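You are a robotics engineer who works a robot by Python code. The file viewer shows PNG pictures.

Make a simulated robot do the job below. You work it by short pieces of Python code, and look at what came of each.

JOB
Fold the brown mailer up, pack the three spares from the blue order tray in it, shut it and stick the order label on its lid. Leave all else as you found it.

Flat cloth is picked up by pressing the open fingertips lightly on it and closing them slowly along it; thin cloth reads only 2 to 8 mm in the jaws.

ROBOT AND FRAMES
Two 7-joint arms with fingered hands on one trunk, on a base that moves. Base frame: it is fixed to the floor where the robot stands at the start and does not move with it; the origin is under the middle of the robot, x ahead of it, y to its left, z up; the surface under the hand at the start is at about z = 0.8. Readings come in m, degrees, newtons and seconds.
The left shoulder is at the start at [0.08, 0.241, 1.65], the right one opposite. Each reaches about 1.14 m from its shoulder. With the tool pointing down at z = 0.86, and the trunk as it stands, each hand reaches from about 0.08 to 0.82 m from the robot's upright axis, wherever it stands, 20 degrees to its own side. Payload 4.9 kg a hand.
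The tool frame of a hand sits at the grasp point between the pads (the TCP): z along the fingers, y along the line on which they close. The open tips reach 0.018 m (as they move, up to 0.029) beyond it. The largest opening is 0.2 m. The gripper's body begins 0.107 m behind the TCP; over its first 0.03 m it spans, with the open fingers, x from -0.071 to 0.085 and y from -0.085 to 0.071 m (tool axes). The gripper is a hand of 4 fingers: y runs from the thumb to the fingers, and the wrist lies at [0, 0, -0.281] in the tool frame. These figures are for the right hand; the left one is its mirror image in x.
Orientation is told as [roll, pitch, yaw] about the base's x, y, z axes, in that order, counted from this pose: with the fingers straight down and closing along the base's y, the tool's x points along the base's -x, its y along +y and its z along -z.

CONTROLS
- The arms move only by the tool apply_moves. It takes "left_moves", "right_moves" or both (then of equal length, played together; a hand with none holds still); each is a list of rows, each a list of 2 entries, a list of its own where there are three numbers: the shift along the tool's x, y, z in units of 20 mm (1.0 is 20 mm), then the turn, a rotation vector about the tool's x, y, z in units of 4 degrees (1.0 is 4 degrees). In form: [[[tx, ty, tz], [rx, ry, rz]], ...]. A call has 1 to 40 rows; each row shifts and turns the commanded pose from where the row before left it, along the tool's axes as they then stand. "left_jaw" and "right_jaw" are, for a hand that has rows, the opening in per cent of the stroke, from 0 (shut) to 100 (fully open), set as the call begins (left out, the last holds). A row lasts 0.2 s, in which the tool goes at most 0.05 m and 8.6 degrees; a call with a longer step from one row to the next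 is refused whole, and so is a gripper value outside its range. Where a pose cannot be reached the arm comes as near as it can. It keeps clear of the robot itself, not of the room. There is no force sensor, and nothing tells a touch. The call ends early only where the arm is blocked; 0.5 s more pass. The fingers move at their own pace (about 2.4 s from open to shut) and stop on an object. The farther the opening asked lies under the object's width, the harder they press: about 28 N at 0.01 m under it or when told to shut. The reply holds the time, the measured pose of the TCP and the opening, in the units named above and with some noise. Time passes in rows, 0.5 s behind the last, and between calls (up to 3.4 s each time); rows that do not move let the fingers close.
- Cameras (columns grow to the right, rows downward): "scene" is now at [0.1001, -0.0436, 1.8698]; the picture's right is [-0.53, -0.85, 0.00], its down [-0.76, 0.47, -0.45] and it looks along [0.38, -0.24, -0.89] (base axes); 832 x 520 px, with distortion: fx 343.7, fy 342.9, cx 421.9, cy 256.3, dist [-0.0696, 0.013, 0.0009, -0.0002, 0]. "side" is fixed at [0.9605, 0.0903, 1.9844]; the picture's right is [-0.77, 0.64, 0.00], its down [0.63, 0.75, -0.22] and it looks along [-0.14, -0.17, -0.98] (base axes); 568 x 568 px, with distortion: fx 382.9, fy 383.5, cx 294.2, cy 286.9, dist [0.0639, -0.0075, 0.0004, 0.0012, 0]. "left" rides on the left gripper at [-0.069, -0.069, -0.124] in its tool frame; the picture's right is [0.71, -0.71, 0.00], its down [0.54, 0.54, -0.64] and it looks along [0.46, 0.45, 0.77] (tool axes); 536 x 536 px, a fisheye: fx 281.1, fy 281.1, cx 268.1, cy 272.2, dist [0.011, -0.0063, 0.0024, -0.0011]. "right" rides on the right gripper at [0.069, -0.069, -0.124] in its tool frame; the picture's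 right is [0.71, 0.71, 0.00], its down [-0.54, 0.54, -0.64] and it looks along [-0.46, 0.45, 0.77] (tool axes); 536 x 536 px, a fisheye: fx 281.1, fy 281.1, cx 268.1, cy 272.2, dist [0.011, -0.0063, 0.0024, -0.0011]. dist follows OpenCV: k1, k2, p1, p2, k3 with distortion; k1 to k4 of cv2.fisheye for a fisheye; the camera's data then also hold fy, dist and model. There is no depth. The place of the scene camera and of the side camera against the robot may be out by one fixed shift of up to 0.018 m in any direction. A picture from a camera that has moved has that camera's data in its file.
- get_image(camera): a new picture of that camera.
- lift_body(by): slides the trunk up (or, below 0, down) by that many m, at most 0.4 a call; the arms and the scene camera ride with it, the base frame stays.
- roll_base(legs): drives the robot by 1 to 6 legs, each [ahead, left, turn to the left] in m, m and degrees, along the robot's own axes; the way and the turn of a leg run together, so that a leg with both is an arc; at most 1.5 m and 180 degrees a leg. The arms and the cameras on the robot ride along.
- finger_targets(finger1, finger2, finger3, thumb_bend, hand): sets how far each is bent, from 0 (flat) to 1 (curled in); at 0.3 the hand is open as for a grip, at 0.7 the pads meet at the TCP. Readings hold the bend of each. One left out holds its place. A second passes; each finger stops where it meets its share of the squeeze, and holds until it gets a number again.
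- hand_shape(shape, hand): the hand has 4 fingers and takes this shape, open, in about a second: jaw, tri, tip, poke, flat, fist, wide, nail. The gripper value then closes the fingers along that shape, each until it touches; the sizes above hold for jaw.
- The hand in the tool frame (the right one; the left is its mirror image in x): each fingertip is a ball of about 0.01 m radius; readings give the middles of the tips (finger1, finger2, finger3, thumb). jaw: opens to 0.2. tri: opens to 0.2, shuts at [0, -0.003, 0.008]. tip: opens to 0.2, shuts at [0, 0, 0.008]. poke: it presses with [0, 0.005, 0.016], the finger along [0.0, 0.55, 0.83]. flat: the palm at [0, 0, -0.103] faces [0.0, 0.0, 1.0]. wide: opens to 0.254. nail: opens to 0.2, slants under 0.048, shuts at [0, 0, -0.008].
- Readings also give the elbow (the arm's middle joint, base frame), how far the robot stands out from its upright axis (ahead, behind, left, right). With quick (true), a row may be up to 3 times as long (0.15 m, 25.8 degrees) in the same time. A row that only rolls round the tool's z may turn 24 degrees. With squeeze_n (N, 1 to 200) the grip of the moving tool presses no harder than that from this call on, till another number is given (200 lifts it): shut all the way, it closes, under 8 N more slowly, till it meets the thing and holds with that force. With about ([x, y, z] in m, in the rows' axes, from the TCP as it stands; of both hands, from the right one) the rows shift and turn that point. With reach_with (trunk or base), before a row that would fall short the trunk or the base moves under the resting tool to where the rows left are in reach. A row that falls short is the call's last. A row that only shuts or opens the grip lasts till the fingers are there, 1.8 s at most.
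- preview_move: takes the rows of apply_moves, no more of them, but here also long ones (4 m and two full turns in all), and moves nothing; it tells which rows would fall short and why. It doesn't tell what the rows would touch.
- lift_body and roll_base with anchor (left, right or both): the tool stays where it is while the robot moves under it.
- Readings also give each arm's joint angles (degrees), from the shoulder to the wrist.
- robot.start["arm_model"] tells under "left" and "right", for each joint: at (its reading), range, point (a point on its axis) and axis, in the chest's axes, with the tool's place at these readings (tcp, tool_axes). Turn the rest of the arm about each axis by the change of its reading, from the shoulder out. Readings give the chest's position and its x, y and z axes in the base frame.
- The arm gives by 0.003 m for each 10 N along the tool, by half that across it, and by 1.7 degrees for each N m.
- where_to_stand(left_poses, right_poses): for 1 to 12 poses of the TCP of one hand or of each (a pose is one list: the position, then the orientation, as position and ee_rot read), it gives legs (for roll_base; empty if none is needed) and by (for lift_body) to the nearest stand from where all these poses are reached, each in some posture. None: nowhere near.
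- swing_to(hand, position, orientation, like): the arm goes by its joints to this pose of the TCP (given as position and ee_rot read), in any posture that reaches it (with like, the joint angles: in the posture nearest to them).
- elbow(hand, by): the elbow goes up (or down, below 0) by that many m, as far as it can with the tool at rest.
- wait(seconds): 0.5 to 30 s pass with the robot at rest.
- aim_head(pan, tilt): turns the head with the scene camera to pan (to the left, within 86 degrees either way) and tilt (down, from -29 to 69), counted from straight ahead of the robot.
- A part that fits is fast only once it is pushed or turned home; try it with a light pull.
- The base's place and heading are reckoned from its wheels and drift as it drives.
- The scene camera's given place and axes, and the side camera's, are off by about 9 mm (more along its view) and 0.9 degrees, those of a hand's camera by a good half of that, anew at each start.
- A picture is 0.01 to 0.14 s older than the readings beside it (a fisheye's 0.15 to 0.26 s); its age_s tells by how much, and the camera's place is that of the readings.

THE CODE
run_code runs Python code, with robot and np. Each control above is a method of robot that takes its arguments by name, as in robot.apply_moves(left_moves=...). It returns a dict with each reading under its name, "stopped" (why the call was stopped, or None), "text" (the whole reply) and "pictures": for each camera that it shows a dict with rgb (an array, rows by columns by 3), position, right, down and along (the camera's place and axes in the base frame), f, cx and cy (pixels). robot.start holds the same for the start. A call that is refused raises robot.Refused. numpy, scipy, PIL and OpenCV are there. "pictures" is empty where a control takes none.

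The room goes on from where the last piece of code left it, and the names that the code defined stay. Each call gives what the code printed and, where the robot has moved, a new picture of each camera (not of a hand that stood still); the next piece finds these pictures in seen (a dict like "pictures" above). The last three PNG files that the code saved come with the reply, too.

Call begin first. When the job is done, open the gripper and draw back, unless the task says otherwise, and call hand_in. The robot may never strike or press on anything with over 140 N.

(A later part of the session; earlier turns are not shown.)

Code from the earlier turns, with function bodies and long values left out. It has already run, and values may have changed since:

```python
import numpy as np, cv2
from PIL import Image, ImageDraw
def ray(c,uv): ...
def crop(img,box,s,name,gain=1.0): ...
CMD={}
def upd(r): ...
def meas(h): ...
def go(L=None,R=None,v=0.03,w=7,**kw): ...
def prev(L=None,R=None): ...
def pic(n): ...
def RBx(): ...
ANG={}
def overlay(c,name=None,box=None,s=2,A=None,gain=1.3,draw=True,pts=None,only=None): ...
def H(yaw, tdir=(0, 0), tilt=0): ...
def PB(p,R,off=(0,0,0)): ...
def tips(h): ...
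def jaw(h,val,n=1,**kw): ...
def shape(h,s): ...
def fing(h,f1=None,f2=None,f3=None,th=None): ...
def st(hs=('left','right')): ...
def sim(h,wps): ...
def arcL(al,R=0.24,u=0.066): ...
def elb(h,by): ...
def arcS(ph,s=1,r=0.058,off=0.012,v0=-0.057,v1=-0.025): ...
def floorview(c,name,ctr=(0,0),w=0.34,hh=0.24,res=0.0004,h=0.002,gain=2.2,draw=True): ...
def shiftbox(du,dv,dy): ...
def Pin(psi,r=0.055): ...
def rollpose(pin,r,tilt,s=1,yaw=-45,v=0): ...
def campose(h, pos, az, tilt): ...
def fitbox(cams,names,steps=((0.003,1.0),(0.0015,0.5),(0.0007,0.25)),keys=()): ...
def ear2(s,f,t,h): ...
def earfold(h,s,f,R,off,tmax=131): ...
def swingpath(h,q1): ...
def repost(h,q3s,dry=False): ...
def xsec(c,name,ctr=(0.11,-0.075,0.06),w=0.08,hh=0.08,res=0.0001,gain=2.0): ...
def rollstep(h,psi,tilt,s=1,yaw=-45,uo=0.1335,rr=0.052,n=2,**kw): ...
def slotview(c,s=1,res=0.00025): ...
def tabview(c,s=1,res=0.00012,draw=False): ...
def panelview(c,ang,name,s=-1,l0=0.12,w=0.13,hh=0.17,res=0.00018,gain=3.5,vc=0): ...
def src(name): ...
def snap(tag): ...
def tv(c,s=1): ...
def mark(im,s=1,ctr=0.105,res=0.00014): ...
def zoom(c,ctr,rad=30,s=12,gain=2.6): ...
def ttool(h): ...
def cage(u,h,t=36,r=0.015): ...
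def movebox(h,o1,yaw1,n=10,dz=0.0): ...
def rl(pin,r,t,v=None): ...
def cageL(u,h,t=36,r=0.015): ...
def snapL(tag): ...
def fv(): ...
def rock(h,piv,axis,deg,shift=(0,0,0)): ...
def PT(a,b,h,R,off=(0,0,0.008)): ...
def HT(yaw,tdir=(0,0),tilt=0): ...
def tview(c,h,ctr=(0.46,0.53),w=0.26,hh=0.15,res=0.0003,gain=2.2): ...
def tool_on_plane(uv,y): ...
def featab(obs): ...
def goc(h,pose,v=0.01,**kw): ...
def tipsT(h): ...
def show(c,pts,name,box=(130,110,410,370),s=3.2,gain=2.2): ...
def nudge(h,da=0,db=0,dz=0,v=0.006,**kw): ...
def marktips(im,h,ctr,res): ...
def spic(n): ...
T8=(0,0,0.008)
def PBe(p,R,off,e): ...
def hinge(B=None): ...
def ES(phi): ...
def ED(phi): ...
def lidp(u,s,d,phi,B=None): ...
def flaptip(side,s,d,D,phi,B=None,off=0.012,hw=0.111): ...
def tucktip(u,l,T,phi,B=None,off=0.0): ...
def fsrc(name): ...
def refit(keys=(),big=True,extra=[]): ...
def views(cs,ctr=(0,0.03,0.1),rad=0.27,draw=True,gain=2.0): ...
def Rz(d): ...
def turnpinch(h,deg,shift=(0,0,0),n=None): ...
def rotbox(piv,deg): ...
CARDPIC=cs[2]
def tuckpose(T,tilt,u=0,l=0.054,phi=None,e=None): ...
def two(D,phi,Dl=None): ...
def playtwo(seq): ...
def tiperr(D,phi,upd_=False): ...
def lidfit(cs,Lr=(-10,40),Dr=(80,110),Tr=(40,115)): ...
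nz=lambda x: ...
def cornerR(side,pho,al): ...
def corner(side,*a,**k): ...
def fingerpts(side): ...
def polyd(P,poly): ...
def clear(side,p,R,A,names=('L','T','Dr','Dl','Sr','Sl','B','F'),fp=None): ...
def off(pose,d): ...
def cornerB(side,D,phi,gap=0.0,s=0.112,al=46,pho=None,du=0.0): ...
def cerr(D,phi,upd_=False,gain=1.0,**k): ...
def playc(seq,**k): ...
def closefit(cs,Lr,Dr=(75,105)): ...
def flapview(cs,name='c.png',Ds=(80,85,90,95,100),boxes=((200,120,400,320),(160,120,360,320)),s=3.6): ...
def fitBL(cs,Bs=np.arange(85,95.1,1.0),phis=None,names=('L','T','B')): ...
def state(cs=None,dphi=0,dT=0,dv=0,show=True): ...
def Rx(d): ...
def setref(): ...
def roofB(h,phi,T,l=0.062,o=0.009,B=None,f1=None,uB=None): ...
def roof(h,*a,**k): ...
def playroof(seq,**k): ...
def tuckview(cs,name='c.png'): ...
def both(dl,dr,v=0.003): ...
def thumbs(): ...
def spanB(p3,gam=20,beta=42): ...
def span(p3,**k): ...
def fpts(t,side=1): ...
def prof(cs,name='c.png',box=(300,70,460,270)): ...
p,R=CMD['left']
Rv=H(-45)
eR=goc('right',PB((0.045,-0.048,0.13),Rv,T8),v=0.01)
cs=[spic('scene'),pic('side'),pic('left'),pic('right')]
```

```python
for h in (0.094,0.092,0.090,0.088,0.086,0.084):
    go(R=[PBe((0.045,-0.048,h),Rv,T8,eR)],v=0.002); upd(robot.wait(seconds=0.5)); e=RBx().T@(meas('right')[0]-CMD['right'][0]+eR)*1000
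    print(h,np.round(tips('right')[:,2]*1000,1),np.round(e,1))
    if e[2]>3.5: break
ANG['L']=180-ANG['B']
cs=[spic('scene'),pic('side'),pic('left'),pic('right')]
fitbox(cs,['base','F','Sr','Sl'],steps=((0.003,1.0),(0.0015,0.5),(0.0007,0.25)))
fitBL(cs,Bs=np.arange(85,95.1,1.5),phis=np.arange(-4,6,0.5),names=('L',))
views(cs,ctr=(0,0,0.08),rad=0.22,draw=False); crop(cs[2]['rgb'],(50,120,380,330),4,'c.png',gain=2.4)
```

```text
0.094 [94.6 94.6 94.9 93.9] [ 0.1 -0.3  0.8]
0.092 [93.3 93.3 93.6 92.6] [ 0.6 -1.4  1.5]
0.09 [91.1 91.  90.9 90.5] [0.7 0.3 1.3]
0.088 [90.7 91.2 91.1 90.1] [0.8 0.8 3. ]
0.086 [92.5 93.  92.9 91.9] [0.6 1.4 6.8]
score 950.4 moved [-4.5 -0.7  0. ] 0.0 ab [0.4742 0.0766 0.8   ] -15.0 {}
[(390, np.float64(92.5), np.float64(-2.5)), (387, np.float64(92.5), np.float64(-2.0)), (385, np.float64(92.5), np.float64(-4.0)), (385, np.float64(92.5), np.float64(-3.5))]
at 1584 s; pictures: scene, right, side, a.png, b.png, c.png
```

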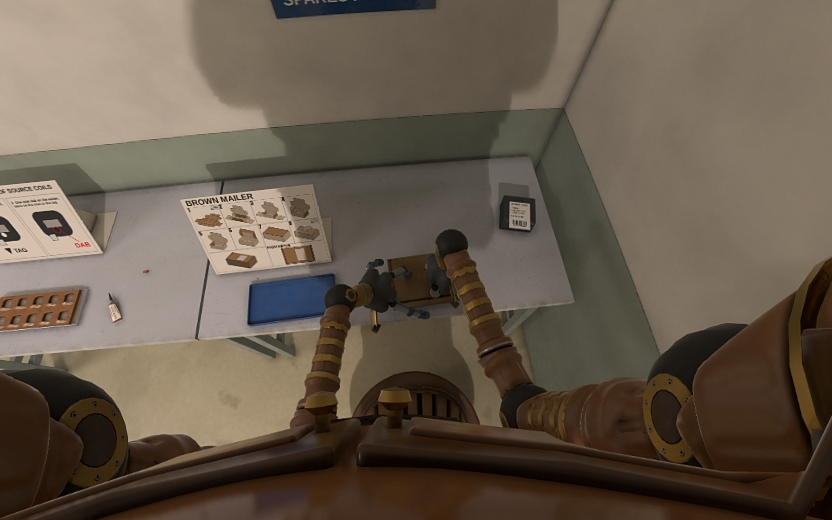

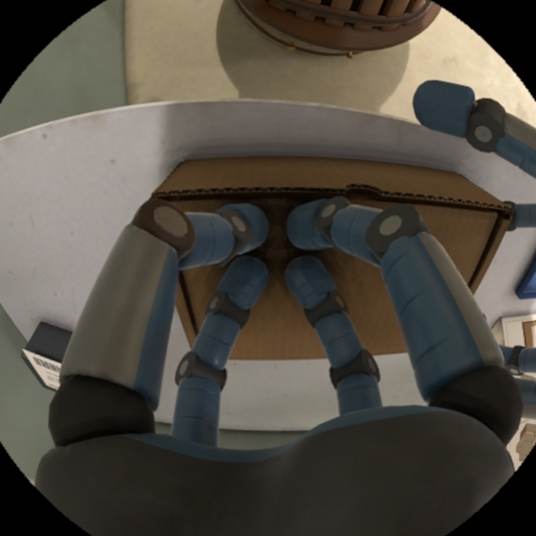

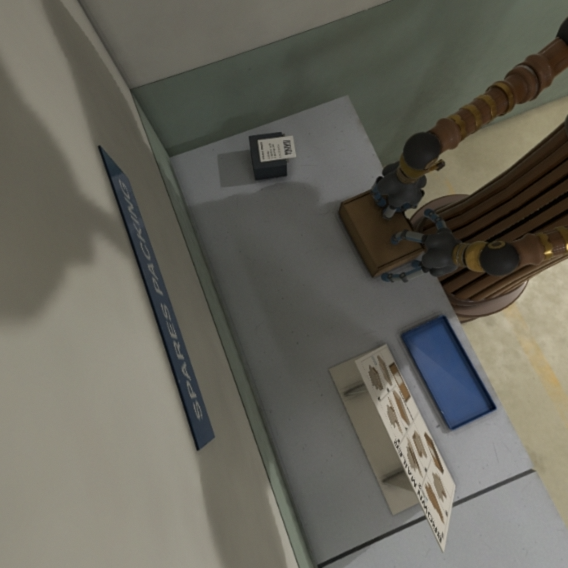

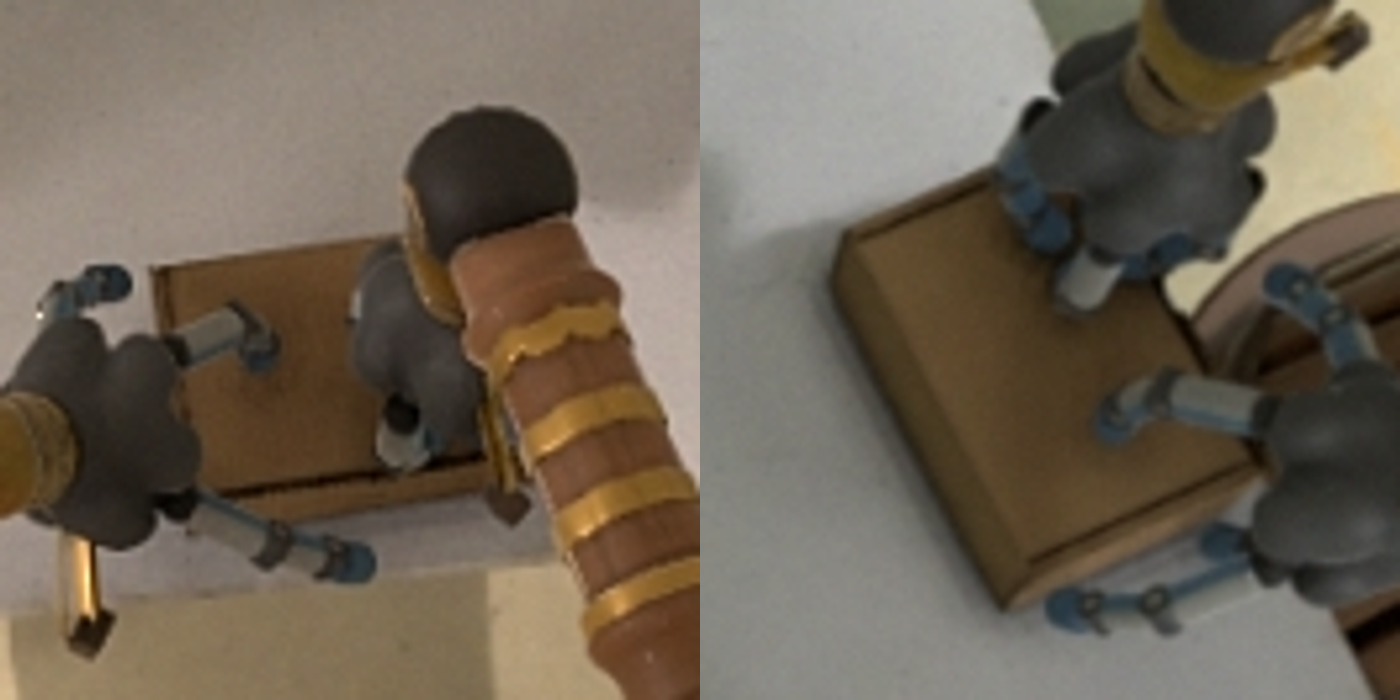

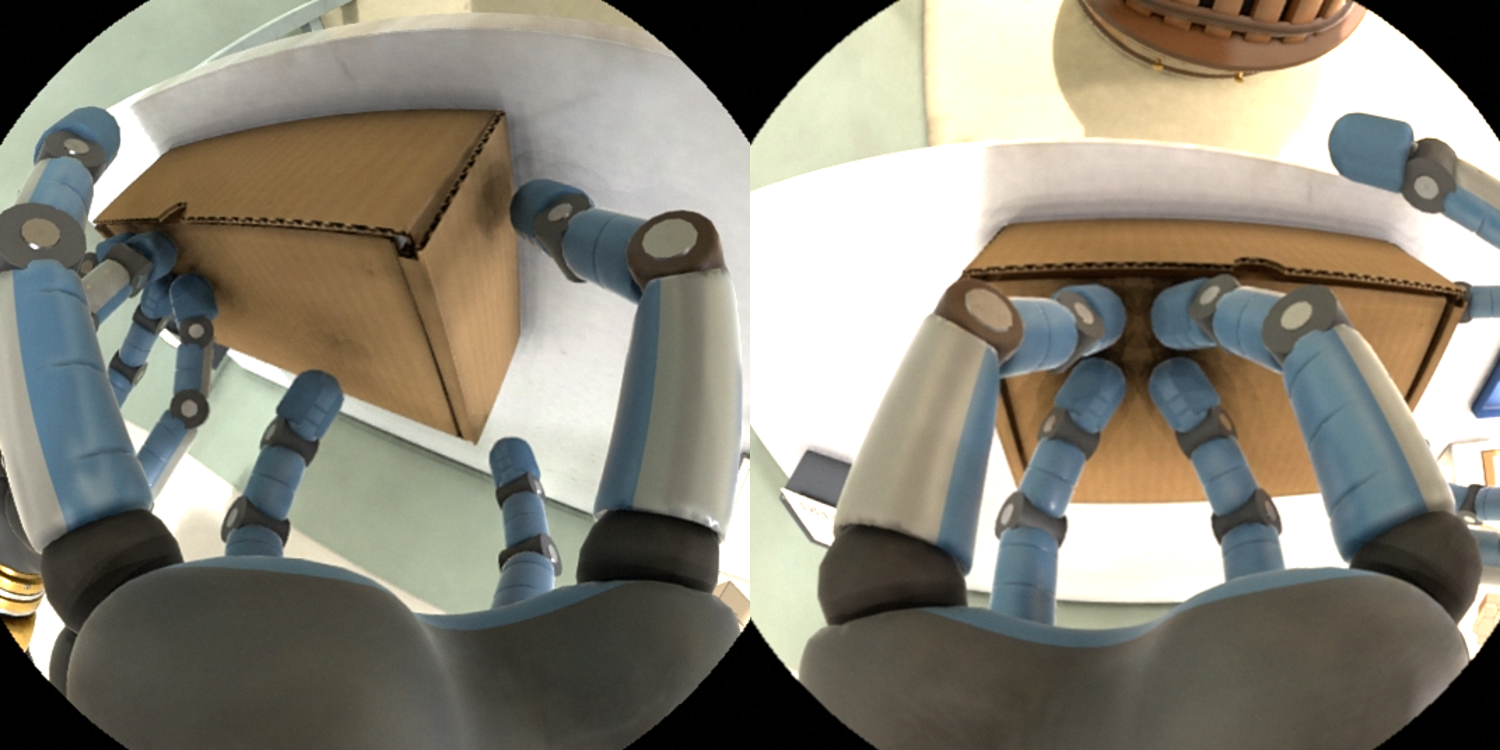

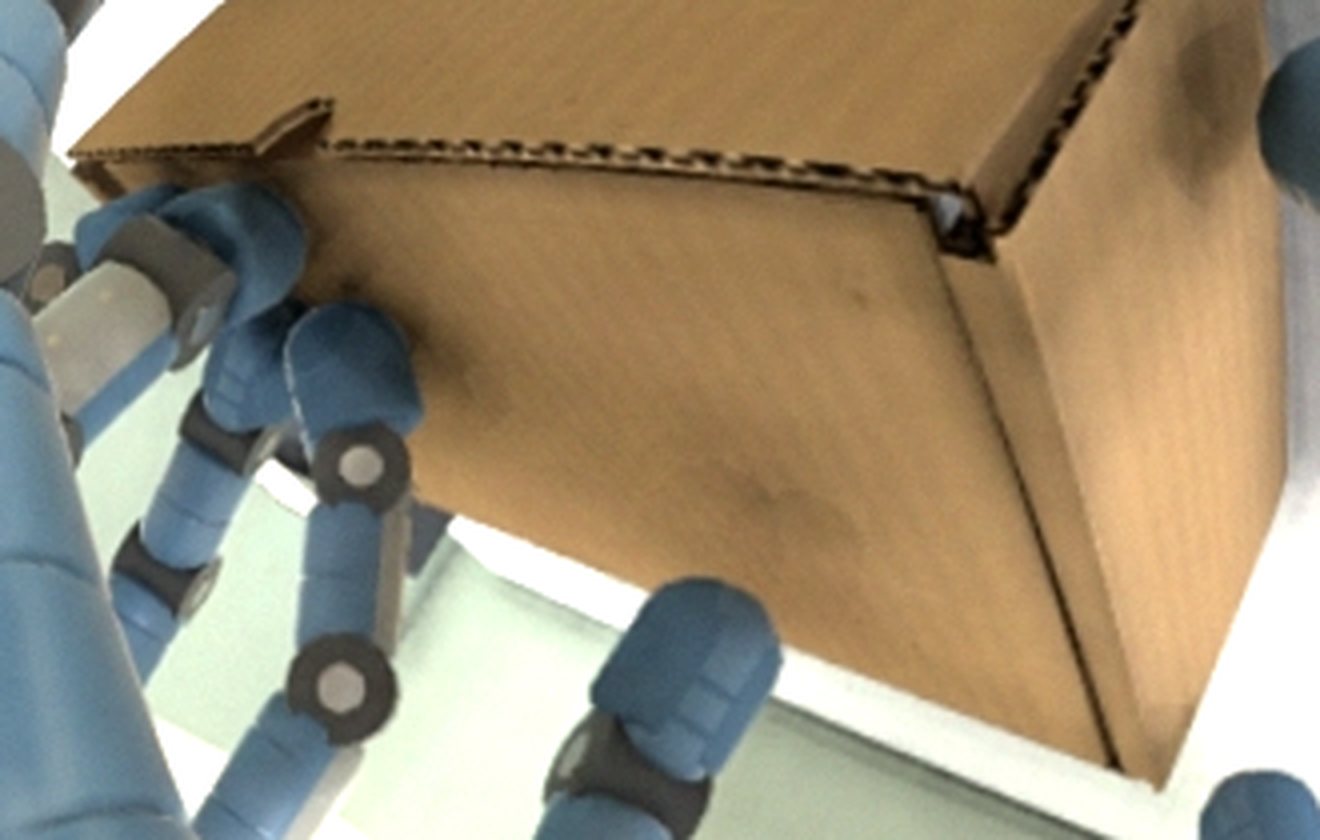

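```python
cPress=cs[2]
upd(robot.wait(seconds=3))
go(R=[PBe((0.045,-0.048,0.096),Rv,T8,eR)],v=0.001)
go(R=[PBe((0.045,-0.048,0.14),Rv,T8,eR)],v=0.005)
c1=spic('left'); upd(robot.wait(seconds=10)); c2=pic('left')
ims=[overlay(c,None,(50,120,380,330),2.8,gain=2.4,draw=False) for c in (cPress,c1,c2)]
Image.fromarray(np.vstack(ims)).save('c.png')
cs=[pic('scene'),pic('side'),c2,pic('right')]; views(cs,ctr=(0,0,0.08),rad=0.22,draw=False)
```

```text
at 1603 s; pictures: scene, right, side, c.png, a.png, b.png
```

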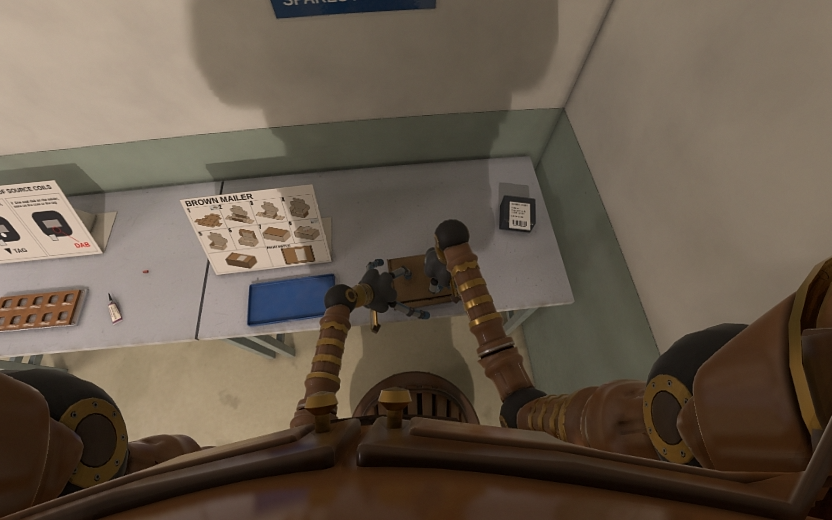

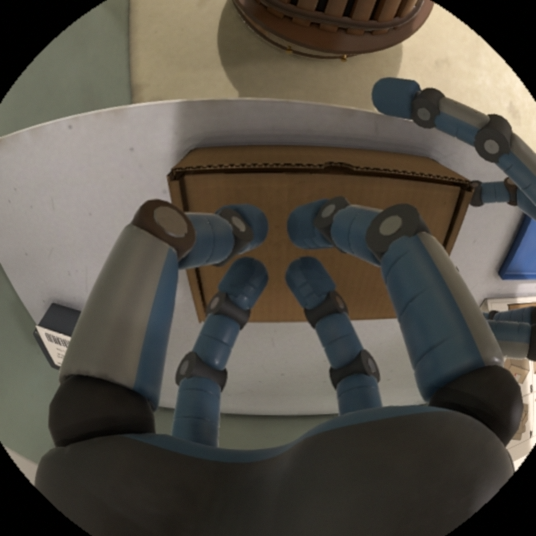

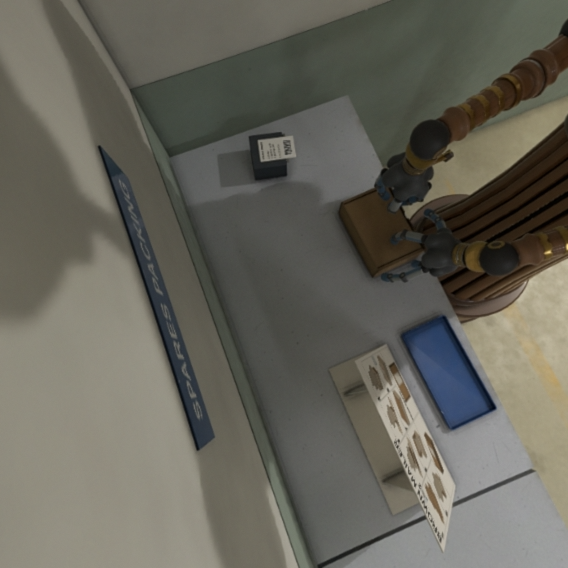

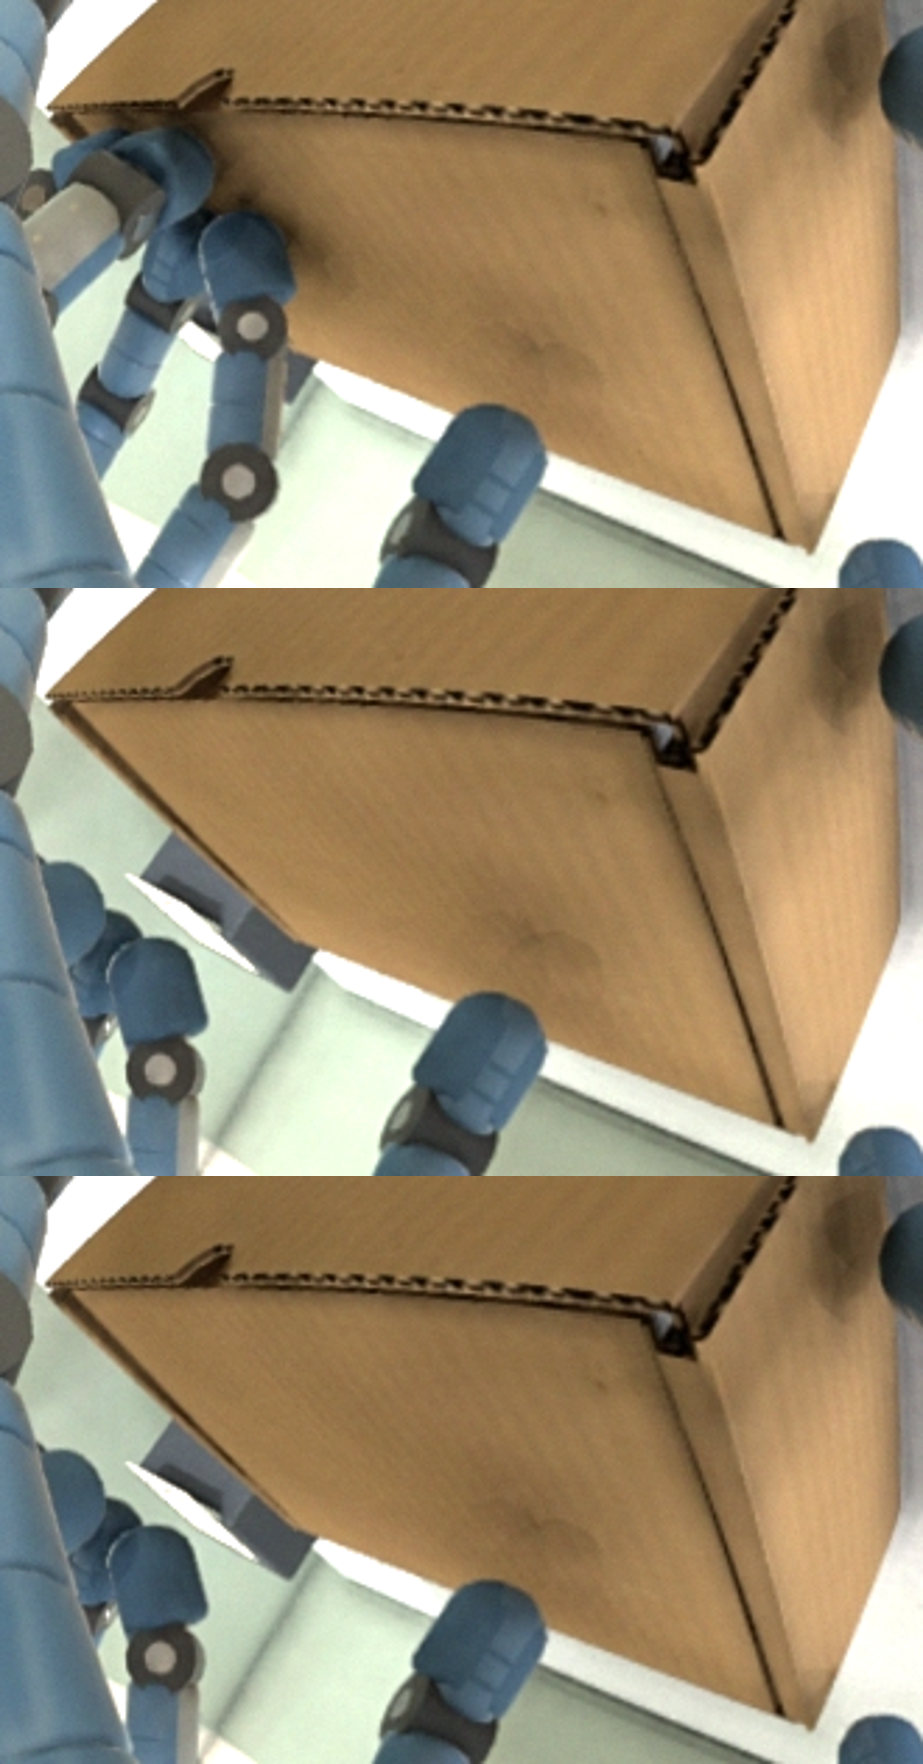

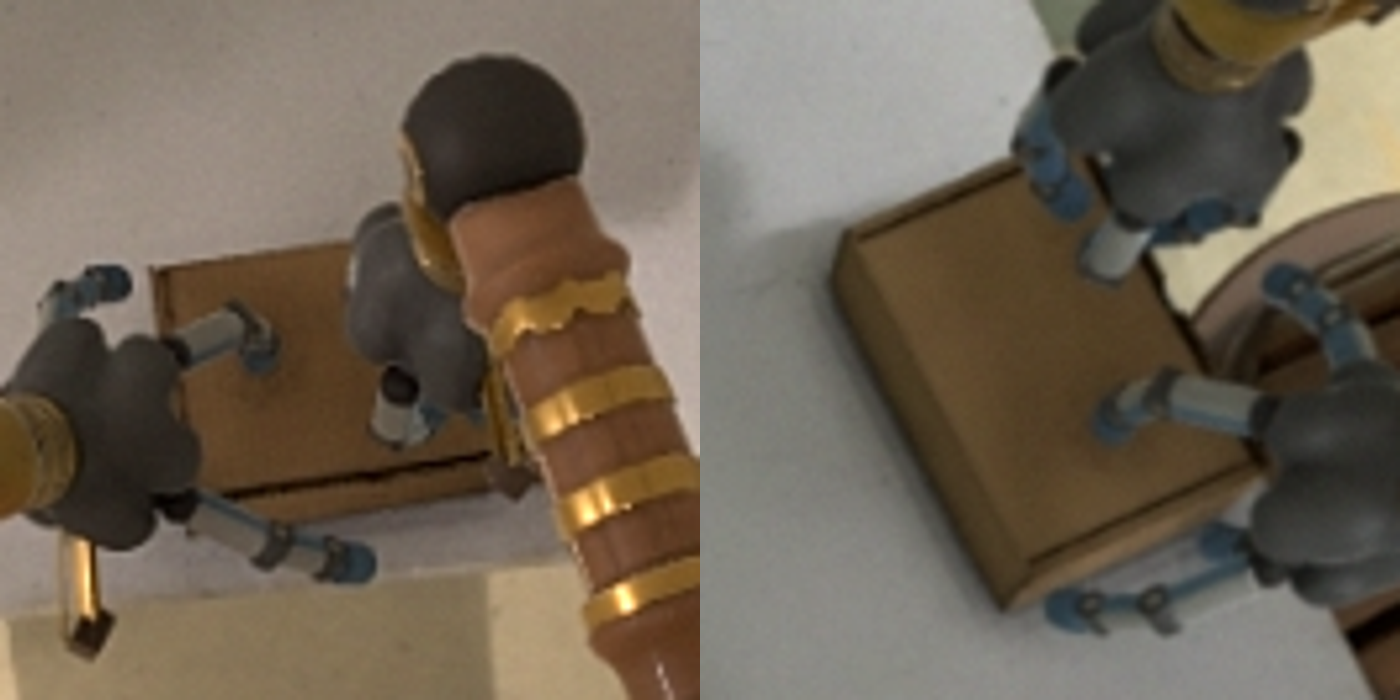

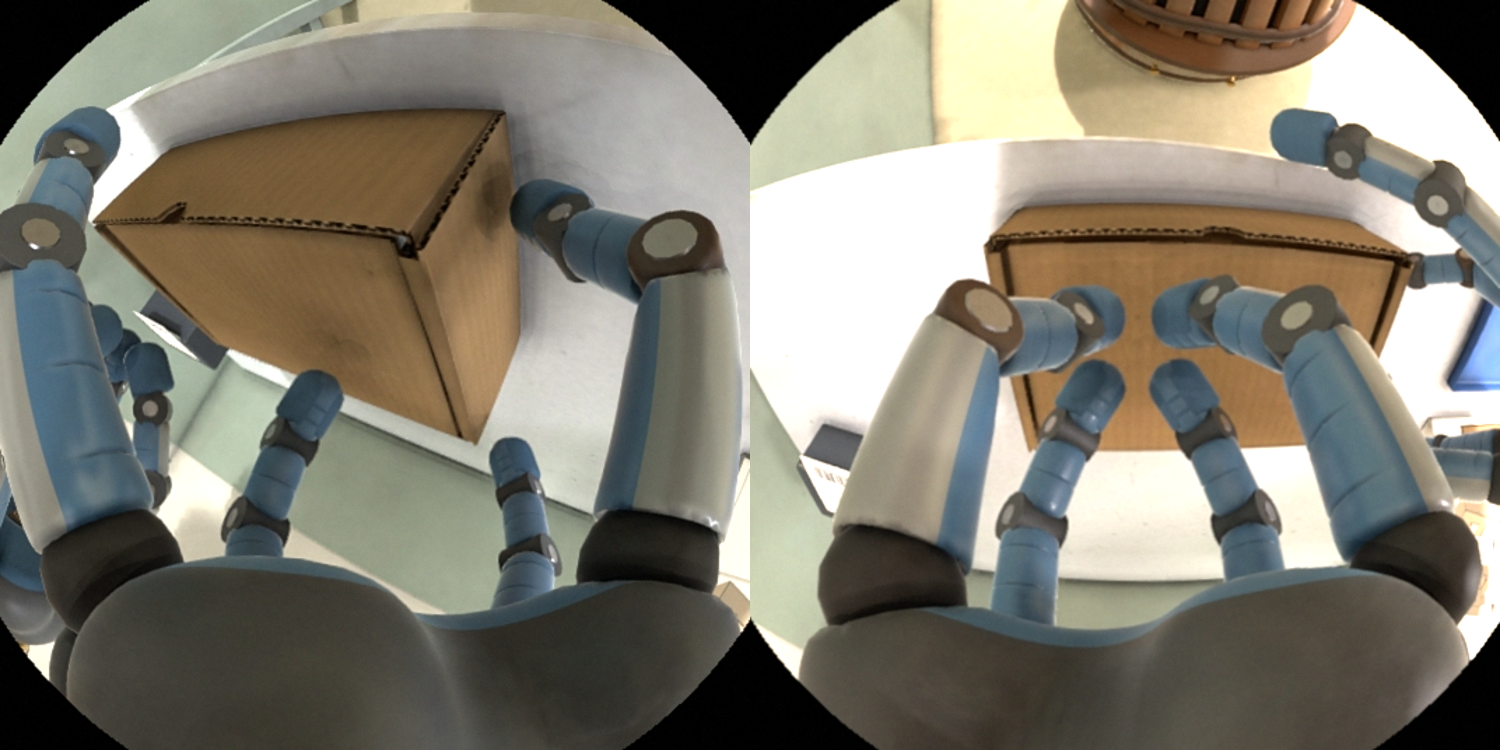

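```python
ANG['L']=180-ANG['B']+1; ANG['T']=90; ANG['Dr']=ANG['Dl']=90
fsrc('HT'); fsrc('PT'); fsrc('tri'); fsrc('onz'); fsrc('crop')
p,R=CMD['left']; go(L=[(p+RBx()@np.array([-0.012,0,0.02]),R),(p+RBx()@np.array([-0.06,0.0,0.13]),R)],v=0.012)
shape('left','jaw'); jaw('left',12,n=8)
go(L=[PB((-0.19,0.0,0.25),H(-135))],v=0.02)
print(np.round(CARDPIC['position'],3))
crop(CARDPIC['rgb'],(330,55,536,300),5,'c.png',gain=1.3)
st()
```

```text
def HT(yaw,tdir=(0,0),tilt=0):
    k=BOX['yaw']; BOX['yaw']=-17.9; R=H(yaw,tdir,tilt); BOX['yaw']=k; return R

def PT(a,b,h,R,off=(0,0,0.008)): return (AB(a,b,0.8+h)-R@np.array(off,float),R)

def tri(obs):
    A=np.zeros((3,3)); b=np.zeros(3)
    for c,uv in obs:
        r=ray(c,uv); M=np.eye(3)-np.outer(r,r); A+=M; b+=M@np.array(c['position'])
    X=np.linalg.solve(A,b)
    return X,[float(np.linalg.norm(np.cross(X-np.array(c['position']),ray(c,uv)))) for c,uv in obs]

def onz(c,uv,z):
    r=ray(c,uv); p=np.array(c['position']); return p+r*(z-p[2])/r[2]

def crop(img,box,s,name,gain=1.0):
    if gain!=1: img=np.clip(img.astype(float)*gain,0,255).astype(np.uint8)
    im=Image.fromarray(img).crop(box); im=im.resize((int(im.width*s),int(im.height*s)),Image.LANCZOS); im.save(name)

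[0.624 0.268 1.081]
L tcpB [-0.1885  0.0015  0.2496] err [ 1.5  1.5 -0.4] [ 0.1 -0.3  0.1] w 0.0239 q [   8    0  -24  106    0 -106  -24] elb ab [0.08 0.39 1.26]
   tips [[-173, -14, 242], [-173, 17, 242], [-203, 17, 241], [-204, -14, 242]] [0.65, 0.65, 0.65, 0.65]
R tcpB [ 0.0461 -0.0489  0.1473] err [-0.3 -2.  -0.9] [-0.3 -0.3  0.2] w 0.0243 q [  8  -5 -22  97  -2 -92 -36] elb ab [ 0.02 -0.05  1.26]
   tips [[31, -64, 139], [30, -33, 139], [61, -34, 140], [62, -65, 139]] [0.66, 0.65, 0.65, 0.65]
at 1614 s; pictures: scene, left, side, c.png
```

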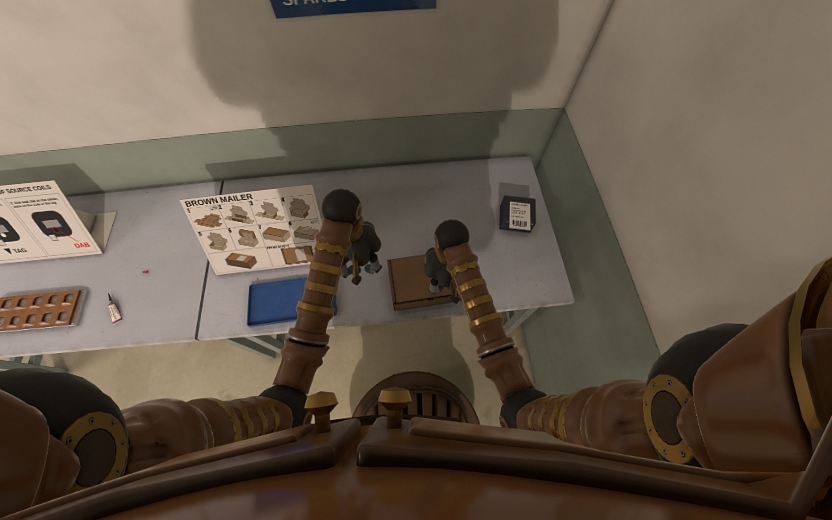

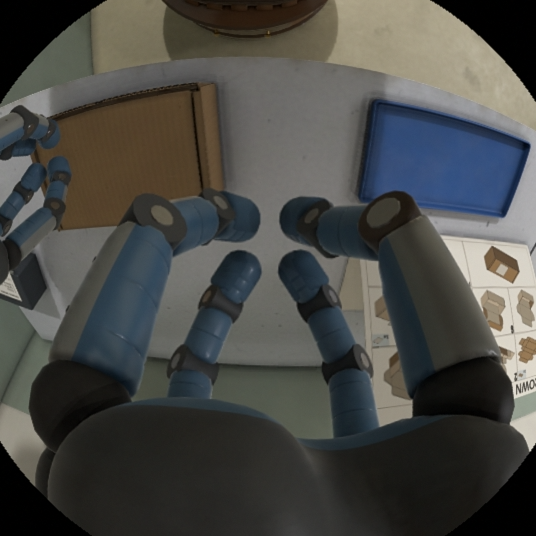

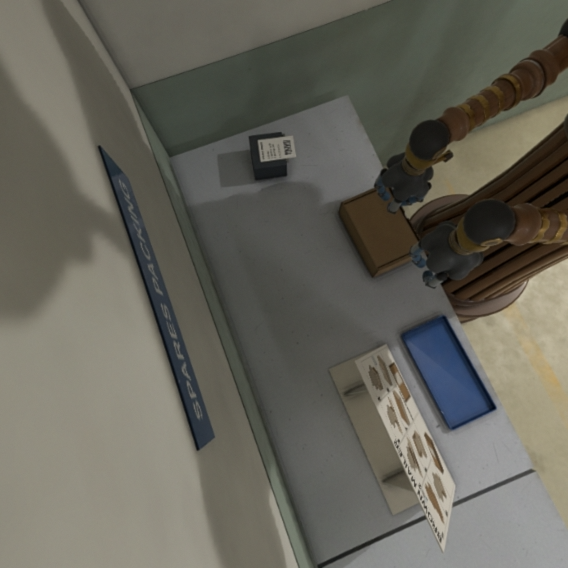

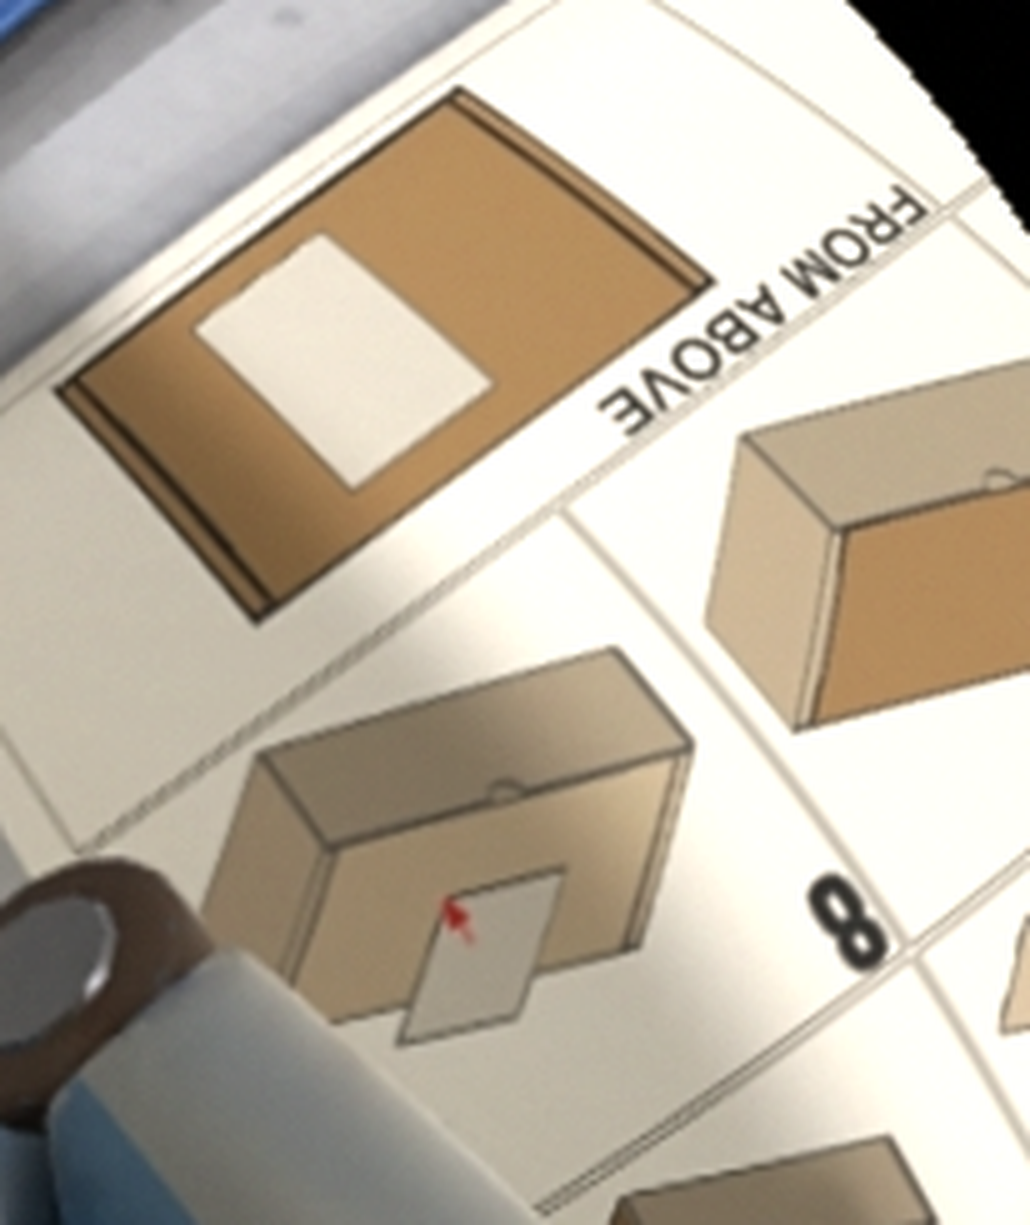

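```python
def und(c,pts):
    o=[]
    for x,y in pts:
        r=ray(c,(330+x/5-0.5,55+y/5-0.5)); o.append((r@np.array(c['right'])/(r@np.array(c['along'])),r@np.array(c['down'])/(r@np.array(c['along']))))
    return np.array(o,np.float32)
bx=und(CARDPIC,[(458,88),(714,283),(257,624),(55,390)]); lb=und(CARDPIC,[(323,232),(494,383),(354,492),(192,330)])
Hm=cv2.getPerspectiveTransform(bx,np.array([(-0.122,-0.081),(-0.122,0.081),(0.122,0.081),(0.122,-0.081)],np.float32))
LB=cv2.perspectiveTransform(lb[None],Hm)[0]; print(np.round(LB,4),LB.mean(0))
jaw('right',40,n=1)
Rl1=HT(-45,(0,1),25)
WR=[PT(0.47,-0.06,0.24,HT(-45)),PT(0.60,-0.27,0.22,Rl1)]
prev(None,WR); sim('right',WR)
```

```text
[[-0.0181 -0.0584]
 [-0.0179  0.0577]
 [ 0.0575  0.0593]
 [ 0.058  -0.0588]] [ 1.9891303e-02 -4.8455782e-05]
every row is in reach
right fingertips at the last pose, as now bent (base frame): [[0.468, -0.399, 1.005], [0.529, -0.418, 1.035], [0.507, -0.485, 1.035], [0.447, -0.465, 1.005]]
[  9  -4 -20  99  -1 -96 -38] elb [ 0.03 -0.06  1.26] wr [0.44 0.01 1.25] 0.0
[  12   -2  -18  104    0 -102  -42] elb [ 0.05 -0.06  1.26] wr [ 0.46 -0.04  1.3 ] 0.0
[  15    0  -15  105    0 -102  -47] elb [ 0.06 -0.07  1.26] wr [ 0.47 -0.09  1.33] 0.0
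[ 18   1 -11 103   2 -93 -54] elb [ 0.07 -0.08  1.26] wr [ 0.47 -0.15  1.32] 0.0
[ 22   3  -7  99   5 -84 -61] elb [ 0.08 -0.09  1.26] wr [ 0.47 -0.21  1.3 ] 0.0
[ 25   5  -4  93  10 -75 -69] elb [ 0.1  -0.11  1.26] wr [ 0.48 -0.27  1.28] 0.0
[ 25   5  -4  93  10 -75 -69] elb [ 0.1  -0.11  1.26] wr [ 0.48 -0.27  1.28] 0.0
at 1615 s; pictures: scene, right, side
```

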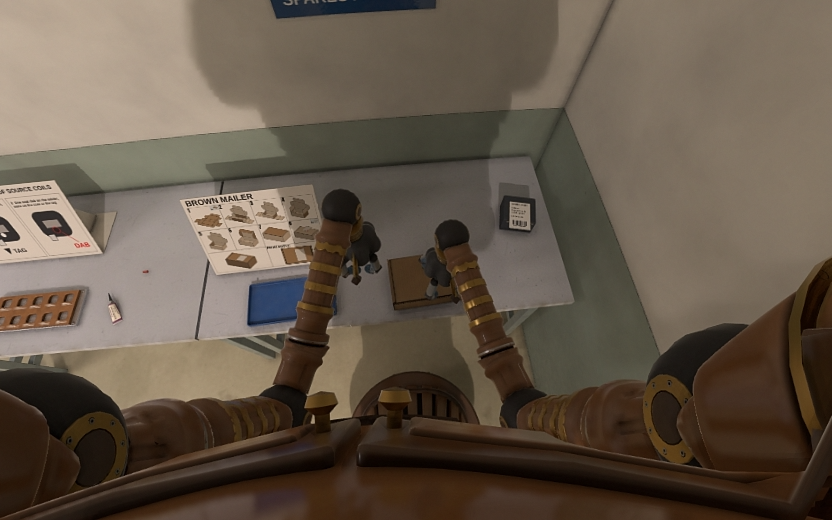

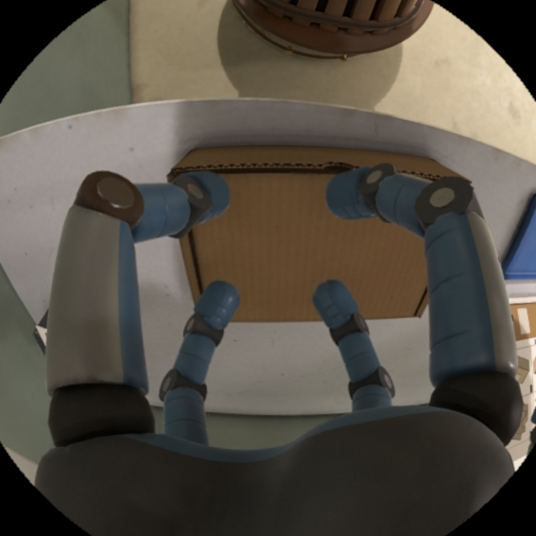

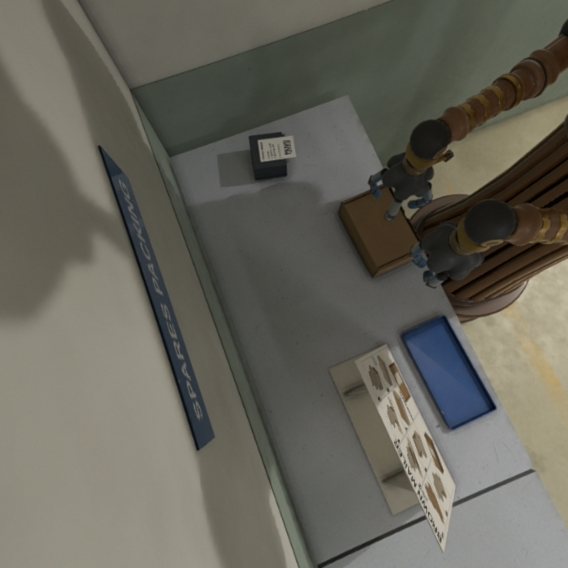

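```python
go(R=[PT(0.47,-0.06,0.24,HT(-45)),PT(0.70,-0.27,0.19,HT(-45,(0,1),15))],v=0.03)
cA=spic('right')
go(R=[PT(0.66,-0.20,0.17,HT(-45,(0.3,1),30))],v=0.02); cB=spic('right')
go(R=[PT(0.58,-0.27,0.13,HT(-45,(0,1),45))],v=0.02); cC=spic('right'); cS=pic('side'); cH=pic('scene')
Image.fromarray(np.hstack([overlay(c,None,(100,40,436,376),2,gain=1.6,draw=False) for c in (cA,cB,cC)])).save('c.png'); st(['right'])
```

```text
R tcpB [0.3504 0.0801 0.1355] err [-0.8 -2.4 -0.2] [-0.2 -0.   0.1] w 0.0808 q [ 32  -4  -5  83  31 -42 -91] elb ab [ 0.03 -0.07  1.25]
   tips [[314, 62, 105], [317, 113, 155], [387, 109, 155], [385, 59, 106]] [0.54, 0.54, 0.54, 0.54]
at 1625 s; pictures: scene, right, side
```

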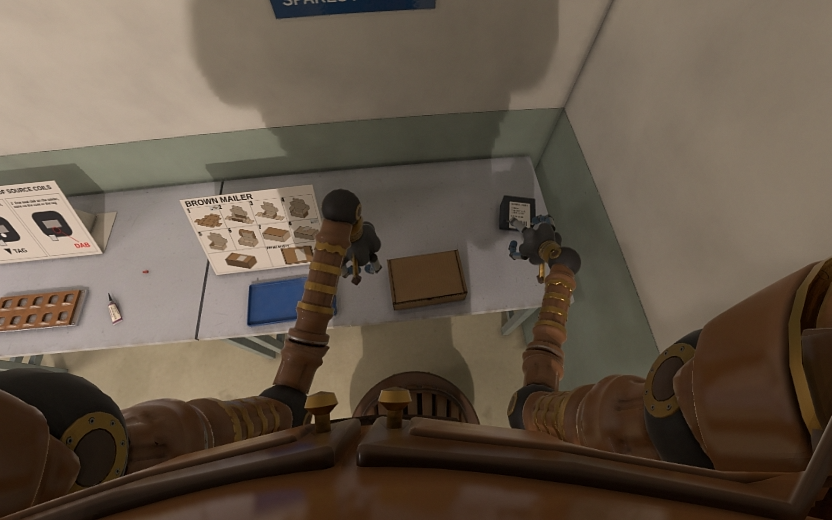

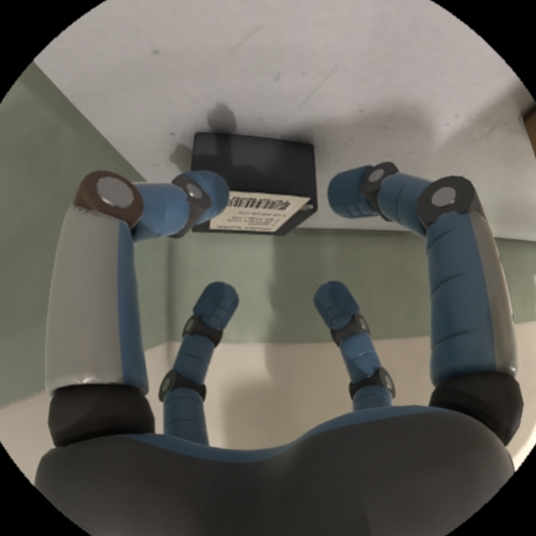

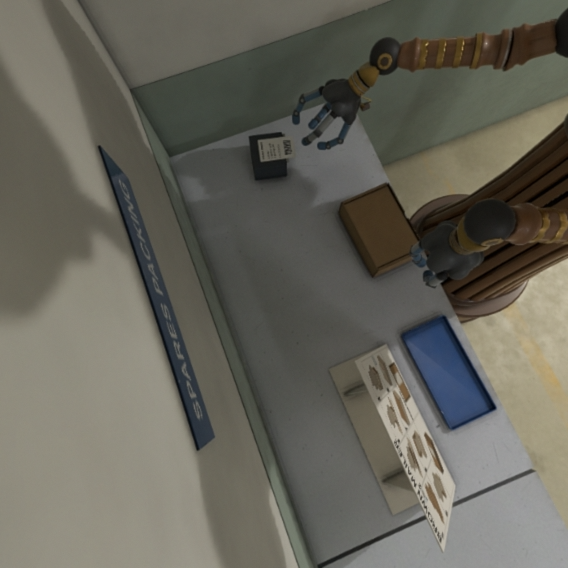

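```python
for c,n in ((cA,'a.png'),(cB,'b.png'),(cC,'c.png')):
    overlay(c,n,(140,60,400,320),4,gain=1.5,draw=False)
```

```text
at 1625 s; pictures: a.png, b.png, c.png
```

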